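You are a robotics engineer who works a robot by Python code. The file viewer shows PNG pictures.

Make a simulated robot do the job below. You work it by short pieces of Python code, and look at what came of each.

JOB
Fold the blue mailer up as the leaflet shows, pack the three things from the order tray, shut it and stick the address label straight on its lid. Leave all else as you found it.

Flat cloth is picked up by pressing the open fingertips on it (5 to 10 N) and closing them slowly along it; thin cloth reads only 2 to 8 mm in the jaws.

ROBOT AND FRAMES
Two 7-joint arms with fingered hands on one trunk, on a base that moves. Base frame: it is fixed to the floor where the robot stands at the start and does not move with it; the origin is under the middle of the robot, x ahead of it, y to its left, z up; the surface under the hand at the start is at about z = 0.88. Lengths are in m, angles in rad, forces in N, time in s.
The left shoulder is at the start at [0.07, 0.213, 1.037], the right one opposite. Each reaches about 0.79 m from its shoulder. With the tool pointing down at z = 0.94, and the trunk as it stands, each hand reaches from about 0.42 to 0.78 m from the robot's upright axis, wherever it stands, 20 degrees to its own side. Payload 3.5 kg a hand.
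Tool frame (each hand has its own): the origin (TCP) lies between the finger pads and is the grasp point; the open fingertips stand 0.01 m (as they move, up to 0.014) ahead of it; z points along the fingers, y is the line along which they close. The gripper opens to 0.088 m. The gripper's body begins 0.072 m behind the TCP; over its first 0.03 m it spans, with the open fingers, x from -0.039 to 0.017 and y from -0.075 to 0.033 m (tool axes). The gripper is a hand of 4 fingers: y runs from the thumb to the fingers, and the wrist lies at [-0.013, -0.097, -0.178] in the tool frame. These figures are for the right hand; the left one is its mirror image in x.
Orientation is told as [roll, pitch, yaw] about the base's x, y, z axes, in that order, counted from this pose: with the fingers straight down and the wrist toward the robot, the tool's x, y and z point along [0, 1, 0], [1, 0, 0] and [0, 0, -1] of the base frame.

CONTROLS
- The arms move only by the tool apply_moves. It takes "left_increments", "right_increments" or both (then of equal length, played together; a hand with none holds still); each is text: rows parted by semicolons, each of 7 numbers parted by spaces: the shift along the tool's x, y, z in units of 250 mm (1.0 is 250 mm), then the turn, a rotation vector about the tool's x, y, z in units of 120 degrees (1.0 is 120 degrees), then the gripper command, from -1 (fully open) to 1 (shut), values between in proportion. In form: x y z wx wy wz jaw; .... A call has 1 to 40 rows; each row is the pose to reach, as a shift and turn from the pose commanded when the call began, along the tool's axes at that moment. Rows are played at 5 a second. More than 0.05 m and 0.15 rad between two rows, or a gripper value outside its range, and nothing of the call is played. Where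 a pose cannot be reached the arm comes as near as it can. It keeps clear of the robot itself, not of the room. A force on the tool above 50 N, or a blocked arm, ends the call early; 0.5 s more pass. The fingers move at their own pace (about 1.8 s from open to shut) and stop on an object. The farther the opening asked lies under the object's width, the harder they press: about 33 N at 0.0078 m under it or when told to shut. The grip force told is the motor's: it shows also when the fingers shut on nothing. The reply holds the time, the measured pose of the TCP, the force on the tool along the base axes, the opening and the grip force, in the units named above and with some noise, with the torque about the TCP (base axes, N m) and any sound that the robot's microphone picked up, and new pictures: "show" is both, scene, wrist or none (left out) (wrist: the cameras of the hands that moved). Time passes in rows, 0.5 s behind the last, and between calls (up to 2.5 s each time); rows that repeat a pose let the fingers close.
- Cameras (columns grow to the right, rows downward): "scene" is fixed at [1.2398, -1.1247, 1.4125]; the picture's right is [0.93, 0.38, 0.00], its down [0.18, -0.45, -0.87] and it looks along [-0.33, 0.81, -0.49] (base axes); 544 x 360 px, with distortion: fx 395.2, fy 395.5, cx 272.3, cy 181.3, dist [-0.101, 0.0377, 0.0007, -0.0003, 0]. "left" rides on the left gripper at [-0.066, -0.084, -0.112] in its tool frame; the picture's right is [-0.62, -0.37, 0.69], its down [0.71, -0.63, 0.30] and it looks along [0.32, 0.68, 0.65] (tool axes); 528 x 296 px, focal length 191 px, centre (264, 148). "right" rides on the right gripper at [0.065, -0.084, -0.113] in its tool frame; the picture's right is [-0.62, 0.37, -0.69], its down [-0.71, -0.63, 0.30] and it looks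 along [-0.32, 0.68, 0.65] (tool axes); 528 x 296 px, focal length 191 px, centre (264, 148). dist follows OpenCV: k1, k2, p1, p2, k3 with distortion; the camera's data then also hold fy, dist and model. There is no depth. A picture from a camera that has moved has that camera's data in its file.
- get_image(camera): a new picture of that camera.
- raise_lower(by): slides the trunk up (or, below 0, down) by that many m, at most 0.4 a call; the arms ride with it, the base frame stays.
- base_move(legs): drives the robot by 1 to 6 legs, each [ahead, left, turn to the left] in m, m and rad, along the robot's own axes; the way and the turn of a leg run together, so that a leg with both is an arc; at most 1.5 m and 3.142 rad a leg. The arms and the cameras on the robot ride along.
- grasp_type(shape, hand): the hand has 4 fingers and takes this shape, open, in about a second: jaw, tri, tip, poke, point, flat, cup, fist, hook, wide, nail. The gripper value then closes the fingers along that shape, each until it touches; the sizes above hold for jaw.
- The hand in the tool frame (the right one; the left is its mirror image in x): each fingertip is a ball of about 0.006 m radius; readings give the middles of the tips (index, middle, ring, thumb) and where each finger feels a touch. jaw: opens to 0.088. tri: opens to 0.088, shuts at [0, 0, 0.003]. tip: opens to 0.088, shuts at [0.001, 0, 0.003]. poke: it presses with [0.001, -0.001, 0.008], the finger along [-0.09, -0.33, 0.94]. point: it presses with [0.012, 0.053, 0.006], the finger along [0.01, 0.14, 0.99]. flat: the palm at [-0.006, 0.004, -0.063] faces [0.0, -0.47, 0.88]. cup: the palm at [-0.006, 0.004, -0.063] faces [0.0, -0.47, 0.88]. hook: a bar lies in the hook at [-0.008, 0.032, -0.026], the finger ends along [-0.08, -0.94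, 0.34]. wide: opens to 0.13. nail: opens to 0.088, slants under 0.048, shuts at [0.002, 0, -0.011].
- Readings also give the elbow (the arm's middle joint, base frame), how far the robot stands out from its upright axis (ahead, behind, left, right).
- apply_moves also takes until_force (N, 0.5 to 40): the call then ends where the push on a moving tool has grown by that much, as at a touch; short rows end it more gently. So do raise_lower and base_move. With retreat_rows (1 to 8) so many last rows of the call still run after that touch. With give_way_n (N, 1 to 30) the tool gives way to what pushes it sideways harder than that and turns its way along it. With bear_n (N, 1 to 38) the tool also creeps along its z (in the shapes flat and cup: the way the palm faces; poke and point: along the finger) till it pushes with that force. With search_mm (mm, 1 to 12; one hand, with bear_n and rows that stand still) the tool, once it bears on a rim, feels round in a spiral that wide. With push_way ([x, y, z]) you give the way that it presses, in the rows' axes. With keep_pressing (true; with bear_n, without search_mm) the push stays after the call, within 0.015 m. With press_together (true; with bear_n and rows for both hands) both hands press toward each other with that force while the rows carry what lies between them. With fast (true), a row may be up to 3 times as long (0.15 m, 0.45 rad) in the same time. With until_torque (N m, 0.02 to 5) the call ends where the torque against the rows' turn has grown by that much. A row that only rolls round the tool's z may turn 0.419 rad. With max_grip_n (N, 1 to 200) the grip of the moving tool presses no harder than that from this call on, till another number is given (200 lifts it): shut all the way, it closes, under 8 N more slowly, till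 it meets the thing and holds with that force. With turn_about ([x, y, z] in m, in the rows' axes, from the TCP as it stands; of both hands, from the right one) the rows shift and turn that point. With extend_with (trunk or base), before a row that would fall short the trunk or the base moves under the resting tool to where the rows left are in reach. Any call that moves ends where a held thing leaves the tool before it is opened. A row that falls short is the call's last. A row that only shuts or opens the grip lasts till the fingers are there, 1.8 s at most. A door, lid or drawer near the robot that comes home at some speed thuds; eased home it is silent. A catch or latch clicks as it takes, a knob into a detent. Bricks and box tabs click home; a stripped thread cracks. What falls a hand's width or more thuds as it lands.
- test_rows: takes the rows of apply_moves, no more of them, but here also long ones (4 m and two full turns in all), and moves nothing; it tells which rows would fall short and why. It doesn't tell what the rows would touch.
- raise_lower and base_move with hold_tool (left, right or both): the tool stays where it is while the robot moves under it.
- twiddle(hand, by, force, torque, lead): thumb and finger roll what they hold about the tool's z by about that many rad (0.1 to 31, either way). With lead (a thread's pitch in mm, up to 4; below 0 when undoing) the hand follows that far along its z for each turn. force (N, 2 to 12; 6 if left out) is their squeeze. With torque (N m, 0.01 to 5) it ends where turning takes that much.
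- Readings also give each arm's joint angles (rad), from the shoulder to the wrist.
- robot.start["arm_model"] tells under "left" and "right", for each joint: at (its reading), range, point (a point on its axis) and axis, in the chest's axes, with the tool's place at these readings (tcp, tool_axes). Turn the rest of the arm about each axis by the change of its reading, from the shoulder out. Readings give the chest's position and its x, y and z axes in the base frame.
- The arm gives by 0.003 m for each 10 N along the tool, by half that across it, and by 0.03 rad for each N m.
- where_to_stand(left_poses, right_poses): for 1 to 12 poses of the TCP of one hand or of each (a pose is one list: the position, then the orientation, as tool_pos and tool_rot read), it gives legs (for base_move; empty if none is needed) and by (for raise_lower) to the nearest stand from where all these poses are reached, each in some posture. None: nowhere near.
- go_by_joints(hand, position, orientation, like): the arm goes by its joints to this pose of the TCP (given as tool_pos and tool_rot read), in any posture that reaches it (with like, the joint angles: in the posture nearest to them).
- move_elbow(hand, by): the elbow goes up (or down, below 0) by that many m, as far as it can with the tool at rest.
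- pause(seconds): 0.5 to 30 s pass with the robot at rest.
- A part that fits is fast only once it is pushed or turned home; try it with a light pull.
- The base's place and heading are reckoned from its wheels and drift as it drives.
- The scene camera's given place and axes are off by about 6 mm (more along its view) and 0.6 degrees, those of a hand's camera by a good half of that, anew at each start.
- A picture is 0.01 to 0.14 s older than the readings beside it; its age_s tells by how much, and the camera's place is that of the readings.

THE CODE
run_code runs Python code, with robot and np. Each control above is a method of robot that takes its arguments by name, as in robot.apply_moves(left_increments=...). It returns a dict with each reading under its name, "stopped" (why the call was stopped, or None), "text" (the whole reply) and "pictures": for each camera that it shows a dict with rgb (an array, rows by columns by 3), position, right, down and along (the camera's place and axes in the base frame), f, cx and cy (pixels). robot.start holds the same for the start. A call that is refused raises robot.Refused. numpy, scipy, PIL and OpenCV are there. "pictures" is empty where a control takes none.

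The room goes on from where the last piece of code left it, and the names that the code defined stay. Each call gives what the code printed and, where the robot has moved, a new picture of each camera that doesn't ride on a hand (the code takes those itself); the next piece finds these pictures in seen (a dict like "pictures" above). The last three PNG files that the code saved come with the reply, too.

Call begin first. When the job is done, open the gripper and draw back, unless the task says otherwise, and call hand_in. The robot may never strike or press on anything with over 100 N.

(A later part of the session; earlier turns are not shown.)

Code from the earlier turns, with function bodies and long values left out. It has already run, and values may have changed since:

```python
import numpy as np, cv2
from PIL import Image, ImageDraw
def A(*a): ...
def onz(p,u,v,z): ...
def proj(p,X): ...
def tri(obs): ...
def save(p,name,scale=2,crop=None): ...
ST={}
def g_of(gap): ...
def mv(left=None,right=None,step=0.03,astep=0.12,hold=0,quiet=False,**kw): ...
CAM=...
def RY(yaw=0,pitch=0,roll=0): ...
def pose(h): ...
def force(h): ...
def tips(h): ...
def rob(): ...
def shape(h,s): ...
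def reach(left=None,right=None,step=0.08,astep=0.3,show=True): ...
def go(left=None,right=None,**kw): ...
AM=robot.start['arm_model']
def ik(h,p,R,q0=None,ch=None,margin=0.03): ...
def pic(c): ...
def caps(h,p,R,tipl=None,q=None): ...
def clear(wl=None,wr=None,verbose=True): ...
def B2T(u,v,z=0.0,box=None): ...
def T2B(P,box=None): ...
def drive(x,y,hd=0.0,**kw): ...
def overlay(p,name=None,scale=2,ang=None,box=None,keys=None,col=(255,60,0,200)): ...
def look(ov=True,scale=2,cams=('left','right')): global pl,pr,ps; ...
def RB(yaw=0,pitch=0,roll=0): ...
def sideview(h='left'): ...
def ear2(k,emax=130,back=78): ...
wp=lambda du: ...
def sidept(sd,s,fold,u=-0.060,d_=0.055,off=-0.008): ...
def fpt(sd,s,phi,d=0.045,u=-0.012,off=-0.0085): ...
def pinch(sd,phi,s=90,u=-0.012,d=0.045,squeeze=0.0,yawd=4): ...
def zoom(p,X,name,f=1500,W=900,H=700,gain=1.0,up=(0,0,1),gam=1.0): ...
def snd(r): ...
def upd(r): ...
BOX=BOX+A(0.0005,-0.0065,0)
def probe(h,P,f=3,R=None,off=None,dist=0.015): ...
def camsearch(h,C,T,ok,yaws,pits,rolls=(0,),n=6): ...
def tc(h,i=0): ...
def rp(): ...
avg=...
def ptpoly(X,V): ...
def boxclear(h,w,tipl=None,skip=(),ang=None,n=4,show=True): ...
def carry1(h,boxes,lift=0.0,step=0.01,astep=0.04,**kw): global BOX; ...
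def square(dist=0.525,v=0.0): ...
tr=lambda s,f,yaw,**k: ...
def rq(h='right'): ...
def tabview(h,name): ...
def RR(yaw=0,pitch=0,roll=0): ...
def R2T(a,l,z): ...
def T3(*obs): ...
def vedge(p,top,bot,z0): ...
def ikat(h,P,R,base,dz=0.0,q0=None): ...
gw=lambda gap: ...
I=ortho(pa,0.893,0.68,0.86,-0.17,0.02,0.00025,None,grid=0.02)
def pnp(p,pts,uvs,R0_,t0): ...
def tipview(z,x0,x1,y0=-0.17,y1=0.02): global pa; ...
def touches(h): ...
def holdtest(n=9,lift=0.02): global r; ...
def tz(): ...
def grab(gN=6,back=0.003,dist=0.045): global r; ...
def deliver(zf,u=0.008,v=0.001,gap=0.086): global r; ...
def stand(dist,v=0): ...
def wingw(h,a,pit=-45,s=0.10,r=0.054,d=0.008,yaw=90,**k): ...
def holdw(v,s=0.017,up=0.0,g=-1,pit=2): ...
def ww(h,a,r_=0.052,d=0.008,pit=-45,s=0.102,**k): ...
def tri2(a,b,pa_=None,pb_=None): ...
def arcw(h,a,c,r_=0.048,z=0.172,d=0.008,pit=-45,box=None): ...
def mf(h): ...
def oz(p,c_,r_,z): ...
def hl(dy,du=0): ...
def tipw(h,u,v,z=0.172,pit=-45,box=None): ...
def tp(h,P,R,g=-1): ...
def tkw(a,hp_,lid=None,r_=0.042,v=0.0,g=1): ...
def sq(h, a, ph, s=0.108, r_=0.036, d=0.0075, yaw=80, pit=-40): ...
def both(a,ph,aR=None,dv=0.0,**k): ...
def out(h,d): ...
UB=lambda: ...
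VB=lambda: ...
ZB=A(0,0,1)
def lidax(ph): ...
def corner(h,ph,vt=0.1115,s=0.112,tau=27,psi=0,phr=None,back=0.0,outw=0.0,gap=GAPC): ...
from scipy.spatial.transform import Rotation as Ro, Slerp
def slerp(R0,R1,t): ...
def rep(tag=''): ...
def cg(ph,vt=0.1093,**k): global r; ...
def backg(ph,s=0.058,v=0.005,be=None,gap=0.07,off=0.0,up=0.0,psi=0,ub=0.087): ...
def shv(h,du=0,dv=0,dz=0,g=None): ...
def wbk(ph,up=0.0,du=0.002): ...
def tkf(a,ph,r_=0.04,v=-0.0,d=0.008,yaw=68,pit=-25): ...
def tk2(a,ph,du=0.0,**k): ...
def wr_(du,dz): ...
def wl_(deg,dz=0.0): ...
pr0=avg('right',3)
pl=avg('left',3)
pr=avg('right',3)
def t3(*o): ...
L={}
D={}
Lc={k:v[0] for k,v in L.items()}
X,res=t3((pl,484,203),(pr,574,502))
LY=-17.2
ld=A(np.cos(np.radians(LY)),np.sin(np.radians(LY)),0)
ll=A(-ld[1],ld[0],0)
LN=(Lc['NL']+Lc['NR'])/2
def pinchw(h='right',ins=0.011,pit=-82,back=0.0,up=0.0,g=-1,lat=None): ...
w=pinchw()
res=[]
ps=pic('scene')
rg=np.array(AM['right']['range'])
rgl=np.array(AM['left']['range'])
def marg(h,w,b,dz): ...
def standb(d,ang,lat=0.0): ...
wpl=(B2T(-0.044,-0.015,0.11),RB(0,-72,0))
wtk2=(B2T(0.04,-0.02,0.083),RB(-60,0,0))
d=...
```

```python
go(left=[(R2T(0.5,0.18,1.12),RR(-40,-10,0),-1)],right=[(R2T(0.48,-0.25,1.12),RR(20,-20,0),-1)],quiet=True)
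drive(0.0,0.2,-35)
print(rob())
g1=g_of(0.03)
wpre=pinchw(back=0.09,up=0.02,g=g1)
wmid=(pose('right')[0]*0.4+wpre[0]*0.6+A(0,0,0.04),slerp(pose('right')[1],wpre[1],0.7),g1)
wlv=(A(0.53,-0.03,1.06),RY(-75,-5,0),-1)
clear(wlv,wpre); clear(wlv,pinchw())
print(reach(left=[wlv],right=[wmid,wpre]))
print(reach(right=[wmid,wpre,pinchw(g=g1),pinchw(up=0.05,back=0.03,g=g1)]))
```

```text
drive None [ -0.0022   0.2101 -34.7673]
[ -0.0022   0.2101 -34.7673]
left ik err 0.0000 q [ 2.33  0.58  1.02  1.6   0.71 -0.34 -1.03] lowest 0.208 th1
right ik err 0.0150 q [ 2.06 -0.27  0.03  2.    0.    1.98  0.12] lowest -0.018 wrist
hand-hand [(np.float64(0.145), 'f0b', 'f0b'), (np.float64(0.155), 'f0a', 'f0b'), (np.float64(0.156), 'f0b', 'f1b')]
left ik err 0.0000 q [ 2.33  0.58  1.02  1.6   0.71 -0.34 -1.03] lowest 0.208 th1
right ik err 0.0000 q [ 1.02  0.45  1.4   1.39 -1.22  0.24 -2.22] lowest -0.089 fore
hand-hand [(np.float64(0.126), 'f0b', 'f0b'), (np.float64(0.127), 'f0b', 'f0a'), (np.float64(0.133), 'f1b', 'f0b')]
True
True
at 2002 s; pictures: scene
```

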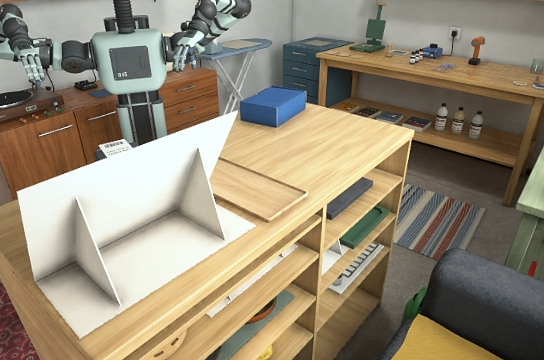

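```python
def tabclear(h,w,q0=None,edge=0.45):
    q,e=ik(h,w[0],w[1],q0=q0); C=caps(h,w[0],w[1],np.array(ST[h+'_fingertips']),q); o=[]
    for k,(a,b,rad) in C.items():
        d=min(np.hypot(max(edge-x[0],0),max(x[2]-0.881,0)) for x in np.linspace(a,b,8))-rad
        o.append((round(float(d),3),k))
    print(sorted(o)[:4])
tabclear('right',pinchw()); tabclear('right',wpre,q0=[1.0,0.45,1.4,1.4,-1.2,0.24,-2.2])
go(left=[wlv],right=[wmid,wpre],hold=2)
print(ST['right_joint angles'],ST['right_elbow'],ST['right_fingertips'])
pl=avg('left',3); pr=avg('right',3)
def mark(p,name,pts,scale=2):
    I=Image.fromarray(p['rgb']).resize((p['rgb'].shape[1]*scale,p['rgb'].shape[0]*scale),Image.LANCZOS); d=ImageDraw.Draw(I)
    for X in pts:
        uv=np.ravel(proj(p,X))[:2]*scale; d.ellipse([uv[0]-2,uv[1]-2,uv[0]+2,uv[1]+2],fill=(255,0,0))
    I.save(name)
mark(pl,'left.png',list(Lc.values())); mark(pr,'right.png',list(Lc.values()))
```

```text
[(0.018, 'th2'), (0.028, 'cam'), (0.028, 'th1'), (0.064, 'brk')]
[(0.059, 'th2'), (0.097, 'th1'), (0.116, 'cam'), (0.139, 'f0b')]
t=2008.4 stop=None
  left p=[ 0.5284 -0.0287  1.0603] rpy=[ -0.2  -5.2 -75.1] F=[ 0.  -0.7  0.6] gap=0.0859 g=0.1
  right p=[ 0.4089 -0.1779  0.9782] rpy=[ -1.4 -81.9 -15.6] F=[-0.4  0.2  0.4] gap=0.0287 g=0.1
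[0.969, 0.674, 1.354, 1.89, -1.356, 0.23, -2.532] [-0.0661, -0.2436, 0.9574] [[0.0052, 0.0211, 0.0047], [-0.009, 0.021, 0.0026], [-0.0222, 0.0221, 0.0005], [0.0007, -0.0214, 0.0028]]
at 2008 s; pictures: scene, left.png, right.png
```

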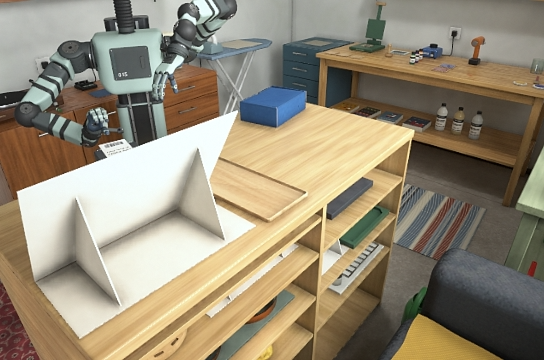

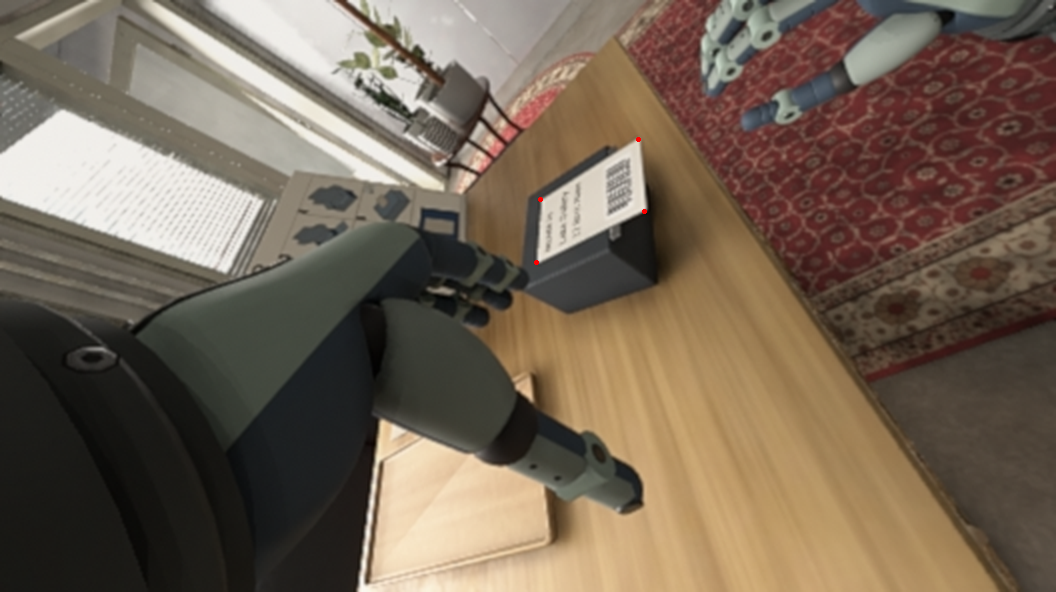

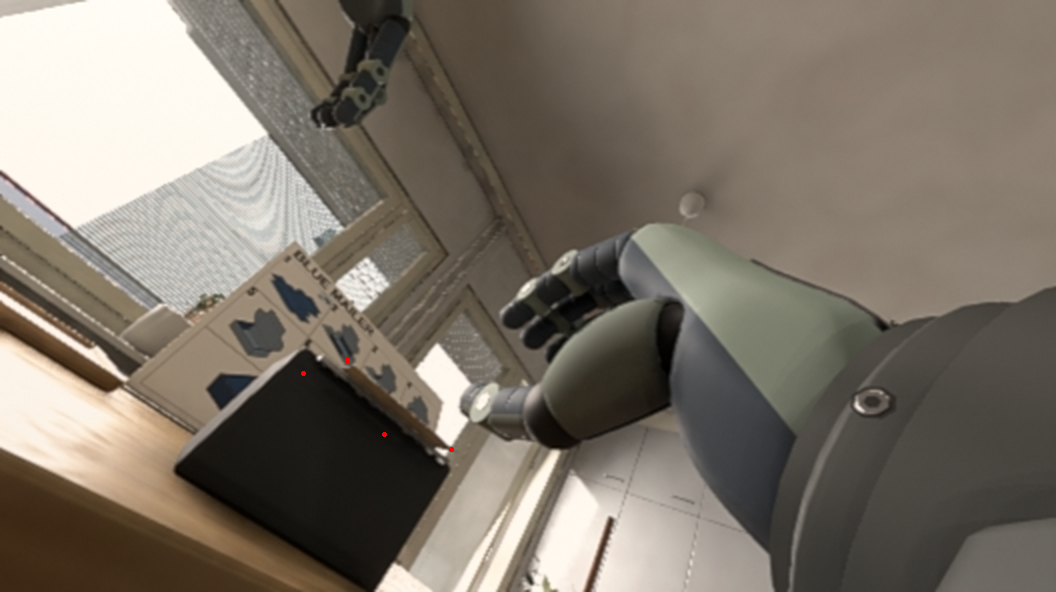

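```python
r=go(right=[pinchw(back=0.035,g=g1)],quiet=True,step=0.012,until_force=4); print(r['stopped'])
r=go(right=[pinchw(g=g1)],quiet=True,step=0.004,until_force=3,hold=2); print(r['stopped'],force('right'),touches('right'))
print([((x-LN)@ld).round(4) for x in tips('right')],[((x-LN)@ll).round(4) for x in tips('right')],[(x-LN)[2].round(4) for x in tips('right')])
pl=avg('left',3); pr=avg('right',3)
zoom(pl,LN+ld*0.01,'z1.png',f=1300,gain=1.2); mark(pr,'right.png',list(Lc.values()))
```

```text
None
None [-0.0204 -0.9485  0.9   ] None
[np.float64(0.017), np.float64(0.015), np.float64(0.0131), np.float64(0.0091)] [np.float64(0.0105), np.float64(-0.0037), np.float64(-0.0169), np.float64(0.0059)] [np.float64(0.0213), np.float64(0.0215), np.float64(0.023), np.float64(-0.0205)]
at 2013 s; pictures: scene, z1.png, right.png
```

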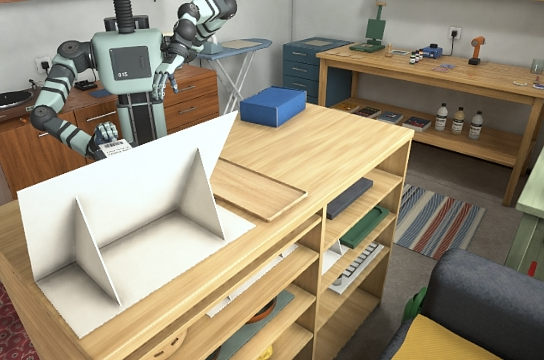

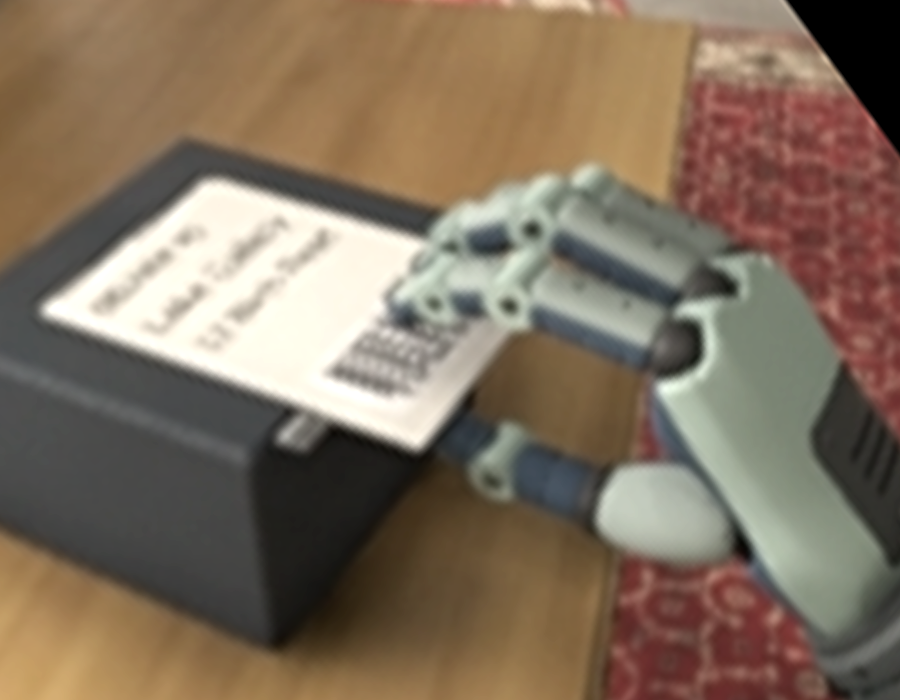

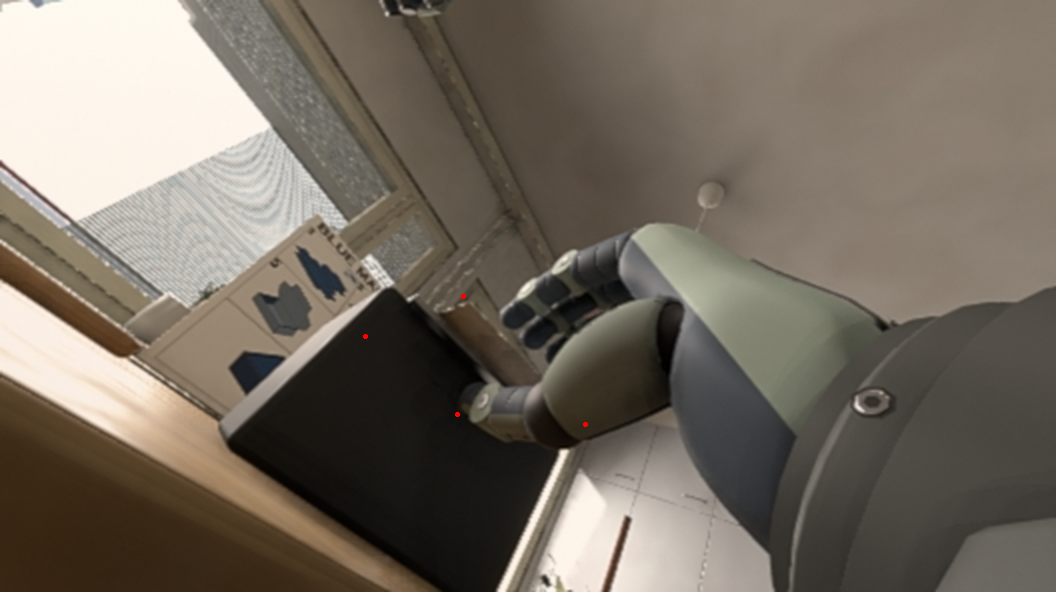

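```python
LN[2]=0.952
w=pinchw(ins=0.012,g=g1)
mv(right=[w],quiet=True,step=0.002)
r=mv(right=[(w[0],w[1],0.7),(w[0],w[1],1)],max_grip_n=10,hold=5)
t=touches('right'); print([None if x is None else (round((A(*x)-LN)@ld,4),round((A(*x)-LN)@ll,4),round(x[2],4)) for x in (t or [])],ST['right_fingertips'])
pl=avg('left',3); pr=avg('right',3)
zoom(pl,LN+ld*0.03,'z1.png',f=1300,gain=1.0); mark(pr,'right.png',list(Lc.values()))
```

```text
t=2016.2 stop=None
  right p=[ 0.4931 -0.2059  0.958 ] rpy=[  0.6 -82.7 -17.8] F=[-0.3 -1.4  4.1] gap=0.0000 g=9.9
  | right_touch: [[0.0094, -0.0006, 0.0046], [-0.01, -0.0008, 0.0027], [-0.0227, -0.0018, 0.001], [0.0013, -0.0021, 0.0018]]
[(np.float64(0.0133), np.float64(0.0131), 0.9568), (np.float64(0.0114), np.float64(-0.0063), 0.9568), (np.float64(0.0096), np.float64(-0.019), 0.9561), (np.float64(0.0103), np.float64(0.0049), 0.9557)] [[0.0093, 0.0013, 0.0025], [-0.0102, 0.0038, 0.0029], [-0.0223, 0.0025, 0.0002], [0.0008, -0.006, 0.0028]]
at 2016 s; pictures: scene, z1.png, right.png
```

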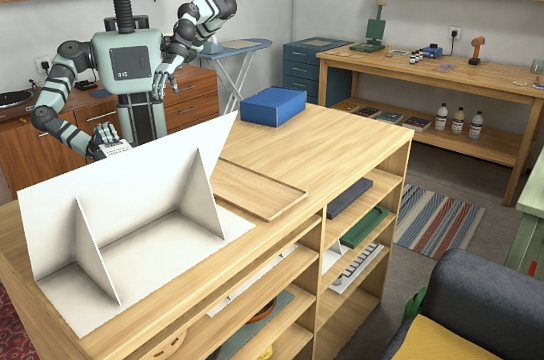

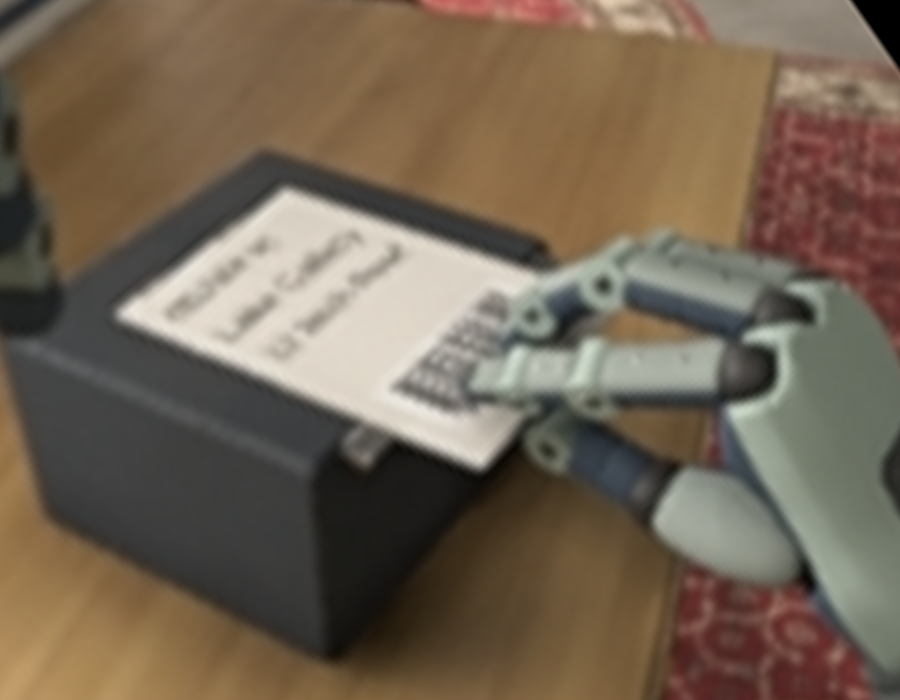

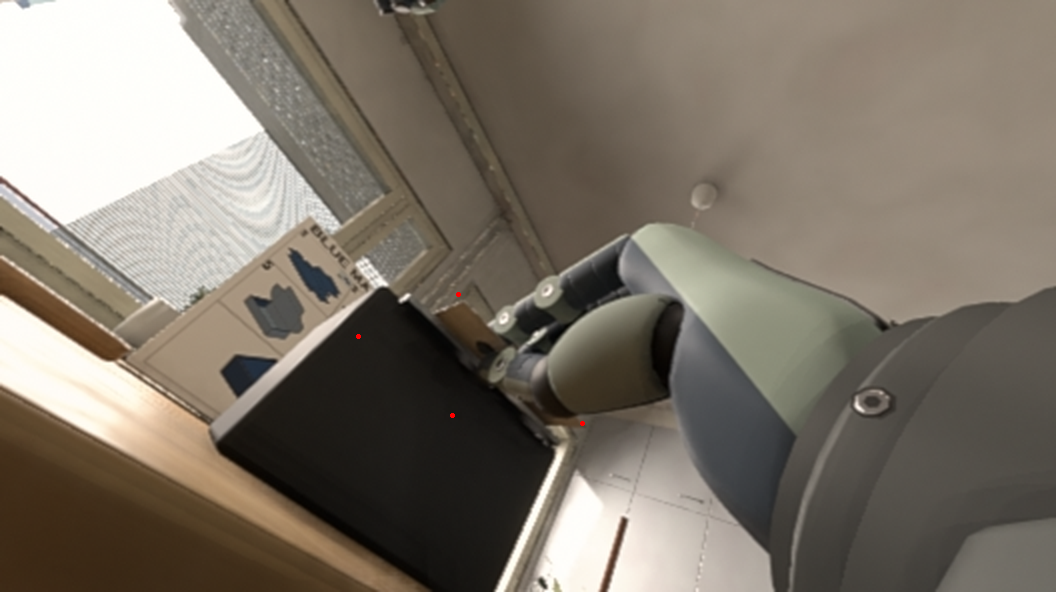

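```python
def pk(up,back,pit=-82): return pinchw(ins=0.012,up=up,back=back,pit=pit,g=1)
def rp(tag):
    t=touches('right'); f=force('right')
    print(tag,r['stopped'],'F',A(f@ld,f@ll,f[2]).round(1),np.round(ST['right_moment'],2),'z',round(pose('right')[0][2],4),ST['right_finger_gap'],ST['right_gripper_force'],r.get('right_touch'))
for up,back in ((0.004,0),(0.007,0.0),(0.010,0.0005),(0.014,0.001)):
    r=mv(right=[pk(up,back)],step=0.001,quiet=True,hold=1,until_force=9); rp(up)
    if r['stopped'] or np.linalg.norm(force('right'))>7: break
pl=avg('left',3); pr=avg('right',2)
zoom(pl,LN+ld*0.03,'z1.png',f=1300,gain=1.0); mark(pr,'right.png',list(Lc.values()))
```

```text
0.004 None F [ 0.7 -3.9  4.7] [ 0.02 -0.07 -0.03] z 0.9578 0.0 10.1 [[0.0085, -0.0006, 0.0037], [-0.0091, -0.002, 0.0031], [-0.0218, -0.0014, 0.001], [0.0015, -0.0022, 0.001]]
0.007 None F [ 0.4 -0.3  1. ] [ 0.05 -0.06 -0.01] z 0.9587 0.0 10.6 [[0.0092, -0.0026, 0.0031], [-0.0089, -0.002, 0.0037], [-0.0233, -0.0021, 0.002], [0.0004, -0.0033, 0.0019]]
0.01 None F [-0.2 -0.  -0.1] [0.01 0.01 0.02] z 0.9646 0.0 10.2 [[0.0071, -0.0029, 0.0033], [-0.0086, -0.002, 0.0032], [-0.0223, -0.0016, -0.0002], [0.0011, -0.0036, 0.0019]]
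0.014 None F [ 0.1 -0.7 -0.1] [ 0.01 -0.03  0.02] z 0.9685 0.0 9.6 [[0.0077, -0.0018, 0.0038], [-0.0078, -0.0027, 0.003], [-0.0231, -0.0026, 0.0003], [0.0008, -0.0029, 0.0023]]
at 2022 s; pictures: scene, z1.png, right.png
```

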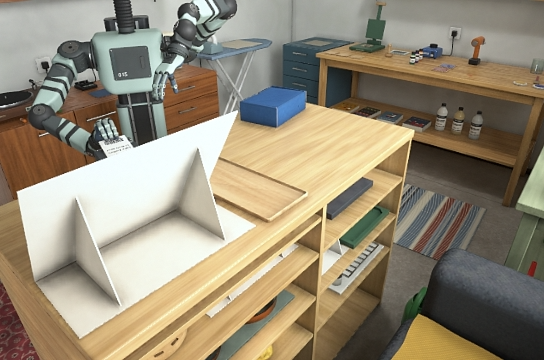

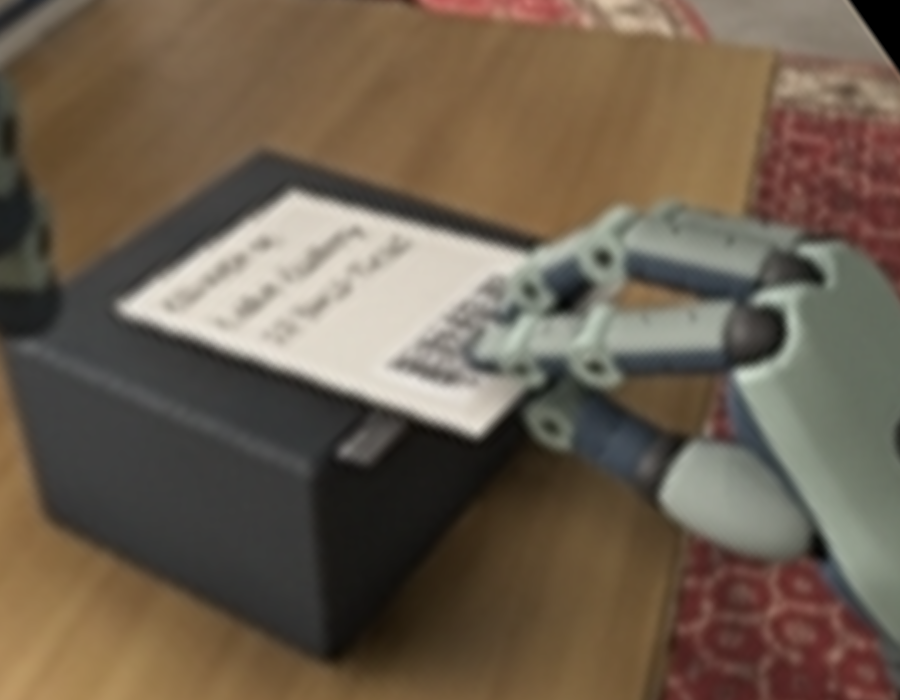

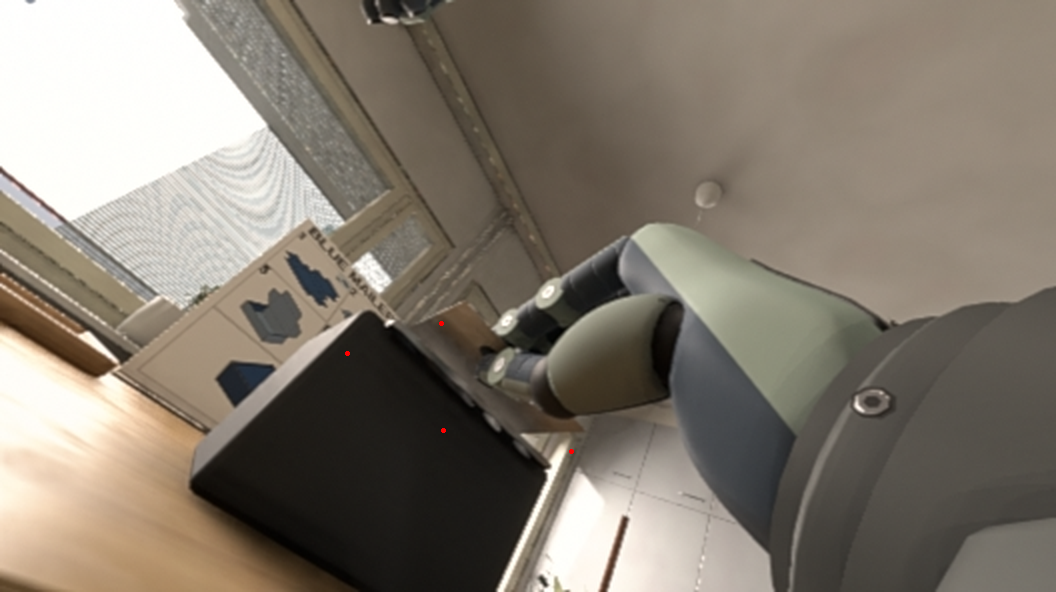

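```python
for up,back in ((0.02,0.002),(0.03,0.004),(0.045,0.006),(0.06,0.008)):
    r=mv(right=[pk(up,back)],step=0.003,quiet=True,hold=1,until_force=5); rp(up)
    if r['stopped'] or np.linalg.norm(force('right'))>5: break
pl=avg('left',3); pr=avg('right',2)
save(pl,'left.png'); save(pr,'right.png')
```

```text
0.02 None F [0.4 0.6 0.8] [-0.02 -0.02 -0.02] z 0.9741 0.0 10.2 [[0.0069, -0.0022, 0.0026], [-0.0088, -0.0024, 0.0031], [-0.022, -0.0032, -0.0008], [0.0008, -0.0028, 0.0022]]
0.03 None F [-1.4 -0.3  0.8] [ 0.02 -0.01 -0.03] z 0.9851 0.0 9.9 [[0.0061, -0.0025, 0.0027], [-0.0089, -0.002, 0.0028], [-0.0227, -0.0018, -0.0001], [0.0011, -0.0033, 0.0012]]
0.045 None F [-0.1  0.5 -0.1] [ 0.   -0.03  0.01] z 0.9986 0.0 9.6 [[0.0064, -0.0024, 0.0033], [-0.0092, -0.0022, 0.0038], [-0.0223, -0.0026, -0.0006], [0.001, -0.0027, 0.0016]]
0.06 None F [ 0.   0.5 -0.1] [-0.03 -0.01 -0.01] z 1.015 0.0 10.0 [[0.0071, -0.0027, 0.0031], [-0.009, -0.0018, 0.0015], [-0.0231, -0.0018, 0.0], [0.0011, -0.0033, 0.0019]]
at 2028 s; pictures: scene, left.png, right.png
```

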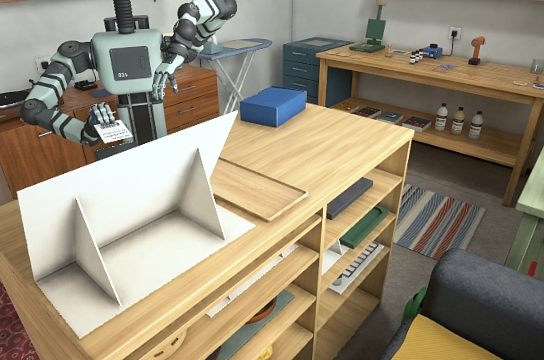

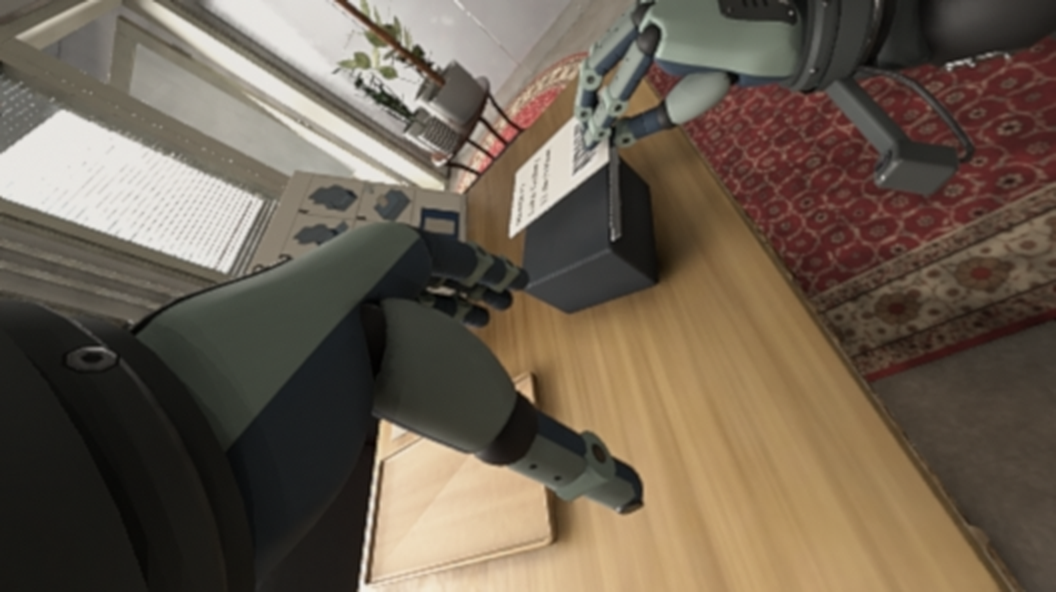

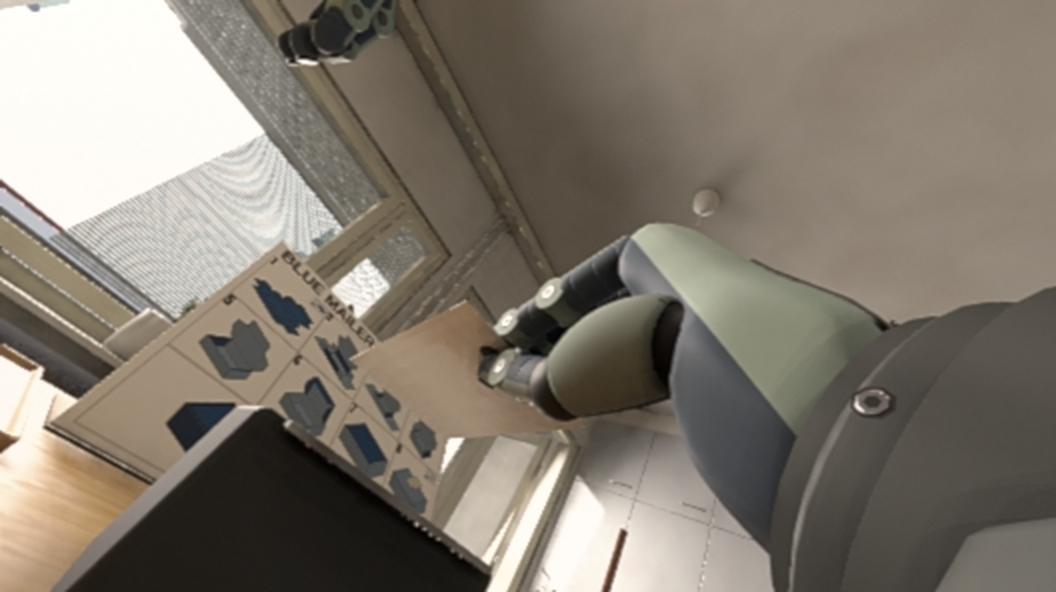

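```python
LW,LH=0.0763,0.114
LPT={'NL':A(0,LW/2,0),'NR':A(0,-LW/2,0),'FL':A(LH,LW/2,0),'FR':A(LH,-LW/2,0)}
from scipy.optimize import least_squares
def labfit(obs,R0,t0):
    def f(x):
        R=Ro.from_rotvec(x[:3]).as_matrix()@R0; t=t0+x[3:]
        return np.concatenate([np.ravel(proj(p,t+R@LPT[k]))[:2]*2-A(c_,r_,0)[:2] for p,k,c_,r_ in obs])
    s=least_squares(f,np.zeros(6),x_scale=[.01]*3+[.001]*3,loss='soft_l1')
    print('res',s.fun.round(1)); return Ro.from_rotvec(s.x[:3]).as_matrix()@R0,t0+s.x[3:]
RL,tL=labfit([(pr,'NL',466,301),(pr,'NR',583,423),(pr,'FL',358,356),(pr,'FR',447,437),(pl,'NL',609,162),(pl,'FL',509,237),(pl,'FR',516,173)],np.c_[ld,ll,ZB],LN+A(0,0,0.06))
p,R=pose('right'); RLt=R.T@RL; tLt=R.T@(tL-p)
print(RLt.round(3),tLt.round(4),Ro.from_matrix(RL).as_euler('ZYX',degrees=True))
go(right=[pk(0.12,0.02,pit=-78)],left=[(A(0.5,0.02,1.14),RY(-75,-5,0),-1)],quiet=True,step=0.02)
drive(-0.02,0.52,-11.6)
rp('driven')
look()
```

```text
res [-1.1 -1.   6.   3.3 -8.   1.  -1.1 -0.8 -0.4 -1.7 -0.8 -0.7 -0.9 -2.6]
[[-0.01   1.     0.012]
 [ 0.031 -0.012  0.999]
 [ 0.999  0.011 -0.031]] [-0.0065 -0.0044 -0.0086] [-17.3709   6.25    -0.871 ]
drive None [ -0.0185   0.5178 -11.6771]
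driven None F [0.6 0.4 0.1] [-0.01  0.    0.01] z 1.0748 0.0 9.9 [[0.0071, -0.0027, 0.0031], [-0.009, -0.0018, 0.0015], [-0.0231, -0.0018, 0.0], [0.0011, -0.0033, 0.0019]]
at 2033 s; pictures: scene, left.png, right.png
```

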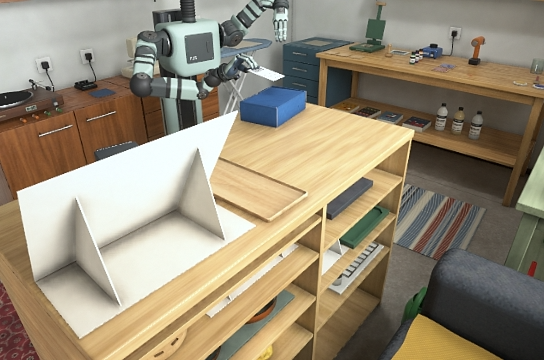

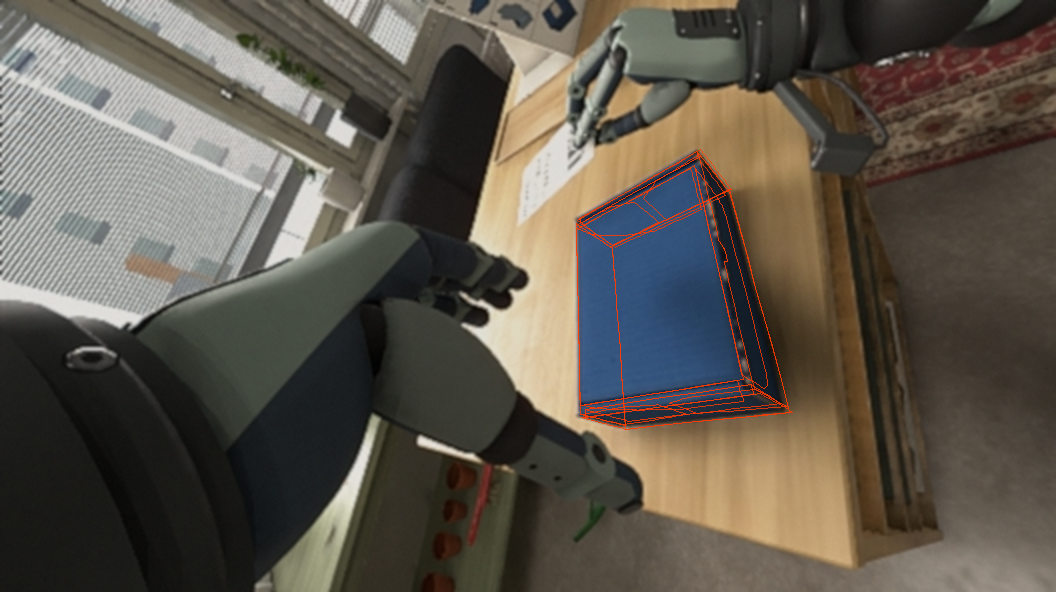

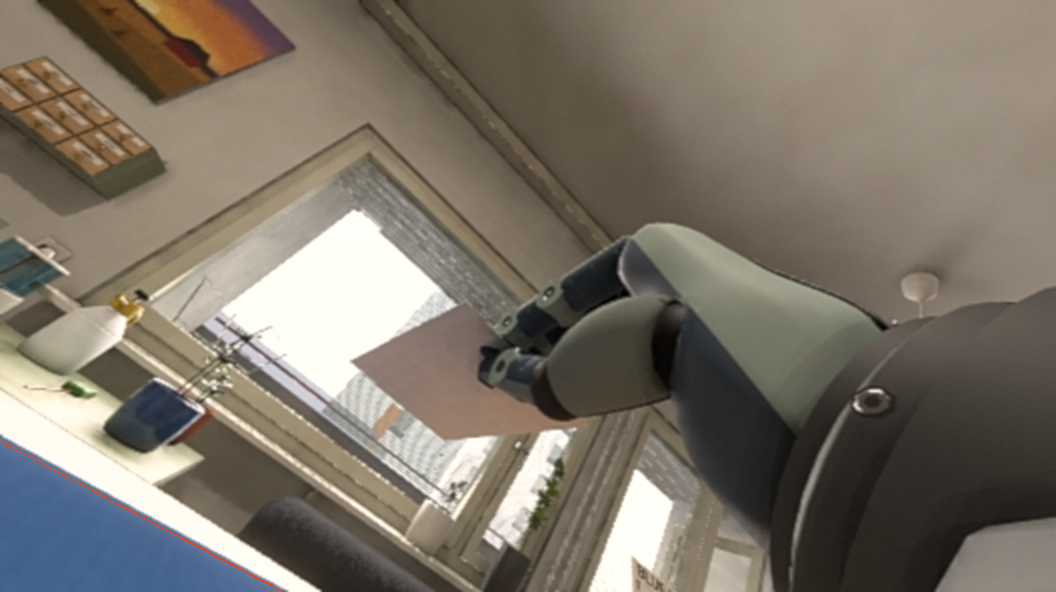

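```python
shape('left','point')
TU,TV=0.001,-0.020; ZL=0.0742
def labw(h_,tilt=20,du=0.0,dv=0.0,dy=0.0,g=1):
    Q=Ro.from_rotvec(ZB*np.radians(dy)).as_matrix(); t=np.radians(tilt)
    x=Q@(UB()*np.cos(t)-ZB*np.sin(t)); y=Q@VB(); Rl=np.c_[x,y,np.cross(x,y)]
    far=B2T(TU+du,TV+dv,ZL+h_)+Q@UB()*LH/2
    Rh=Rl@RLt.T; U_,_,Vt=np.linalg.svd(Rh); Rh=U_@Vt
    return (far-x*LH-Rh@tLt,Rh,g)
w0=labw(0); boxclear('right',w0); tabclear('right',w0); print(T2B(w0[0]))
wlv=tp('left',B2T(0.05,0.075,0.17),RB(-85,-8,0))
wtk=tp('left',B2T(0.046,-0.02,0.086),RB(-75,-15,0))
clear(wlv,w0); clear(wtk,w0); boxclear('left',wtk)
print(reach(left=[wlv,wtk],right=[labw(0.06),w0]))
go(right=[labw(0.07),labw(0.016)],left=[wlv],quiet=True,step=0.015,hold=3)
pl=avg('left',4); pr=avg('right',2)
overlay(pl,'left.png',keys=['sL','sR','rL','rR']); save(pr,'right.png')
```

```text
right ik 0.000 [(0.017, 'th1', 'F'), (0.017, 'th2', 'F'), (0.022, 'th2', 'lid'), (0.022, 'th2', 'tk')]
[(0.06, 'cam'), (0.071, 'wrist'), (0.078, 'brk'), (0.081, 'fore0')]
[-0.0395 -0.0135  0.1142]
left ik err 0.0000 q [ 2.15  0.51  0.85  1.07  0.41 -0.91 -1.51] lowest 0.188 th1
right ik err 0.0000 q [ 1.08  0.54  1.5   1.89 -1.03  0.6  -2.48] lowest -0.007 fore
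hand-hand [(np.float64(0.117), 'f0b', 'f0b'), (np.float64(0.121), 'f0b', 'f0a'), (np.float64(0.126), 'f0b', 'th2')]
left ik err 0.0000 q [ 1.92  0.47  1.    1.26  0.28 -0.4  -1.34] lowest 0.092 th1
right ik err 0.0000 q [ 1.08  0.54  1.5   1.89 -1.03  0.6  -2.48] lowest -0.007 fore
hand-hand [(np.float64(0.059), 'th2', 'f0b'), (np.float64(0.062), 'th2', 'th2'), (np.float64(0.063), 'th2', 'f1b')]
left ik 0.000 [(0.004, 'f0b', 'lid'), (0.018, 'th2', 'lid'), (0.02, 'th1', 'lid'), (0.026, 'f1a', 'lid')]
True
at 2039 s; pictures: scene, left.png, right.png
```

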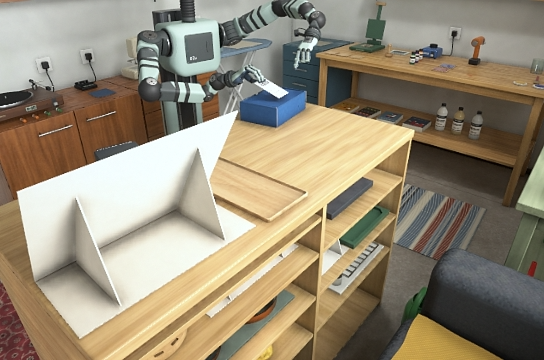

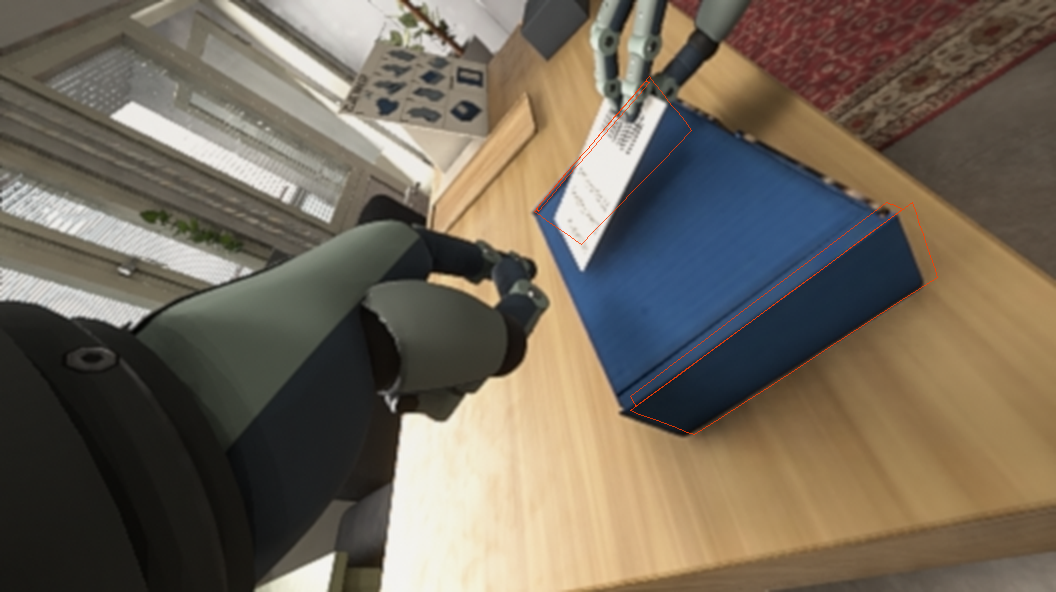

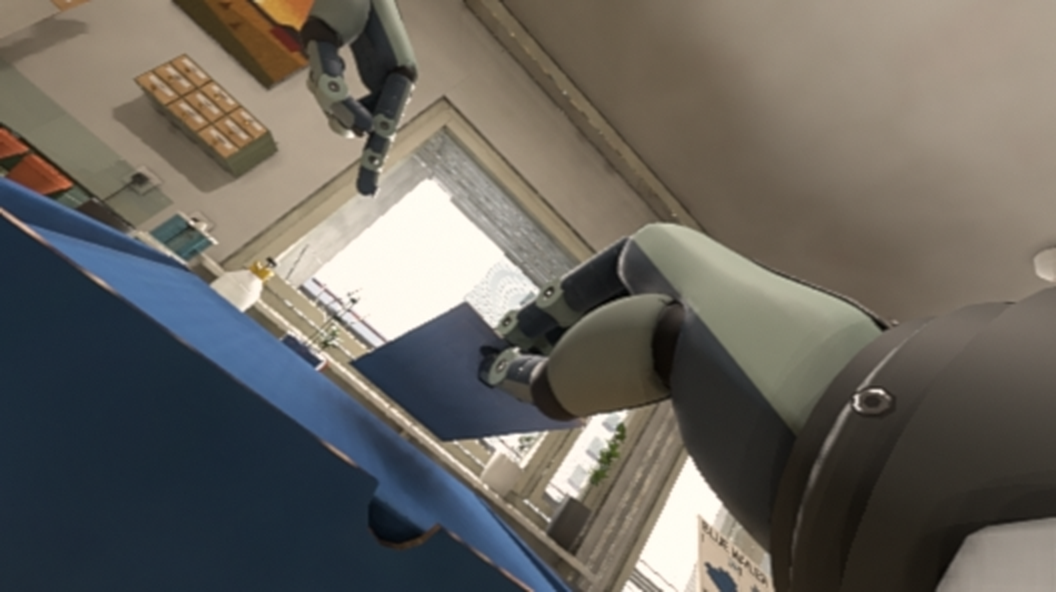

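```python
pA=pl
wlv2=tp('left',B2T(0.075,-0.045,0.19),RB(-85,14,0))
clear(wlv2,None)
go(left=[wlv2],quiet=True,step=0.015,hold=3)
pB=avg('left',4)
save(pB,'left.png',scale=2)
I=Image.fromarray(pA['rgb']).resize((528*4,296*4),Image.LANCZOS).crop((1000,100,1950,950)); I.save('zA.png')
```

```text
left ik err 0.0377 q [ 1.95 -0.13  0.39  0.2   0.   -1.38 -0.92] lowest 0.244 th1
right ik err 0.0000 q [ 1.12  0.54  1.49  1.92 -1.04  0.65 -2.49] lowest 0.007 fore
hand-hand [(np.float64(0.113), 'f0b', 'f1b'), (np.float64(0.113), 'f0b', 'f2b'), (np.float64(0.116), 'f0b', 'f2a')]
left hand would fall short: row 2 (row 2: the arm is stretched; short by 0.054 m and 0.157 rad; no clear posture reaches the last pose from here; it does with the base 0.1 m ahead and 0.0 to the left; with extend_with the robot looks for a place from which the rows are in reach)
Traceback (most recent call last):
  File "code290", line 4, in <module>
    go(left=[wlv2],quiet=True,step=0.015,hold=3)
    ~~^^^^^^^^^^^^^^^^^^^^^^^^^^^^^^^^^^^^^^^^^^
  File "code11", line 9, in go
    if not reach(left,right): raise Exception('not in reach')
                              ^^^^^^^^^^^^^^^^^^^^^^^^^^^^^^^
Exception: not in reach
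at 2039 s; pictures: scene
```

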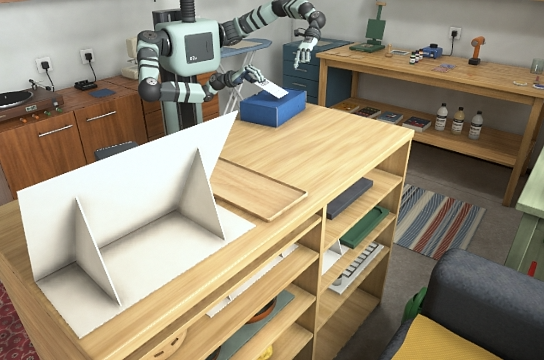

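```python
def labcorn():
    p,R=pose('right'); return {k:p+R@(tLt+RLt@x) for k,x in LPT.items()}
def camuv(h,P,R,X):
    c,M=CAM[h]; x=M@(R.T@(X-P)-c); return A(264+191*x[0]/x[2],148+191*x[1]/x[2],x[2])
LC=labcorn(); BC=[B2T(u,v,0.0755) for u in (-0.077,0.077) for v in (-0.119,0.119)]
cands=[]
for yaw in (-90,-70,-50,-30):
  for pit in (-10,0,10,20):
    R=RB(yaw,pit,0)
    for u in np.arange(-0.02,0.13,0.03):
      for v in np.arange(-0.06,0.16,0.03):
        for z in (0.17,0.2,0.23):
            P=B2T(u,v,z); uv=np.array([camuv('left',P,R,X) for X in list(LC.values())+BC])
            if uv[:,2].min()<0.05 or uv[:,0].max()>520 or uv[:,1].max()>290 or uv[:,1].min()<6: continue
            if any(a<282 and b>100 for a,b,_ in uv): continue
            q4=uv[[0,1,3,2],:2]; ar=0.5*abs(np.sum(q4[:,0]*np.roll(q4[:,1],1)-q4[:,1]*np.roll(q4[:,0],1)))
            cands.append((ar,yaw,pit,u,v,z))
cands.sort(reverse=True); good=[]
for c_ in cands[:150]:
    q,e=ik('left',B2T(*c_[3:]),RB(c_[1],c_[2],0))
    if e<1e-4 and q[3]>0.5: good.append(c_)
    if len(good)>=6: break
print(np.round(good,2))
c_=good[0]; wlv2=(B2T(*c_[3:]),RB(c_[1],c_[2],0),-1); clear(wlv2,None)
```

```text
[[7661.66  -50.     10.      0.04    0.06    0.17]
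 [6972.11  -30.     10.      0.04    0.06    0.23]
 [6968.77  -30.     10.      0.04    0.09    0.23]
 [6627.87  -30.     20.      0.04    0.09    0.23]
 [6483.55  -50.     10.      0.07    0.09    0.23]
 [6314.74  -50.     10.      0.04    0.06    0.2 ]]
left ik err 0.0000 q [ 2.2   0.07  0.78  0.87  0.82 -0.78 -1.  ] lowest 0.209 th1
right ik err 0.0000 q [ 1.12  0.54  1.49  1.92 -1.04  0.65 -2.49] lowest 0.007 fore
hand-hand [(np.float64(0.092), 'f0b', 'f0b'), (np.float64(0.092), 'th2', 'f0b'), (np.float64(0.094), 'th2', 'f0a')]
at 2039 s; pictures: none, as the robot has not moved
```

```python
go(left=[wlv2],quiet=True,step=0.015,hold=3)
pB=avg('left',4)
I=Image.fromarray(pB['rgb']).resize((528*4,296*4),Image.LANCZOS).crop((1100,0,2112,1184)); I.save('zB.png')
I=Image.fromarray(pA['rgb']).resize((528*4,296*4),Image.LANCZOS).crop((1000,100,1950,950)); I.save('zA.png')
```

```text
at 2041 s; pictures: scene, zB.png, zA.png
```

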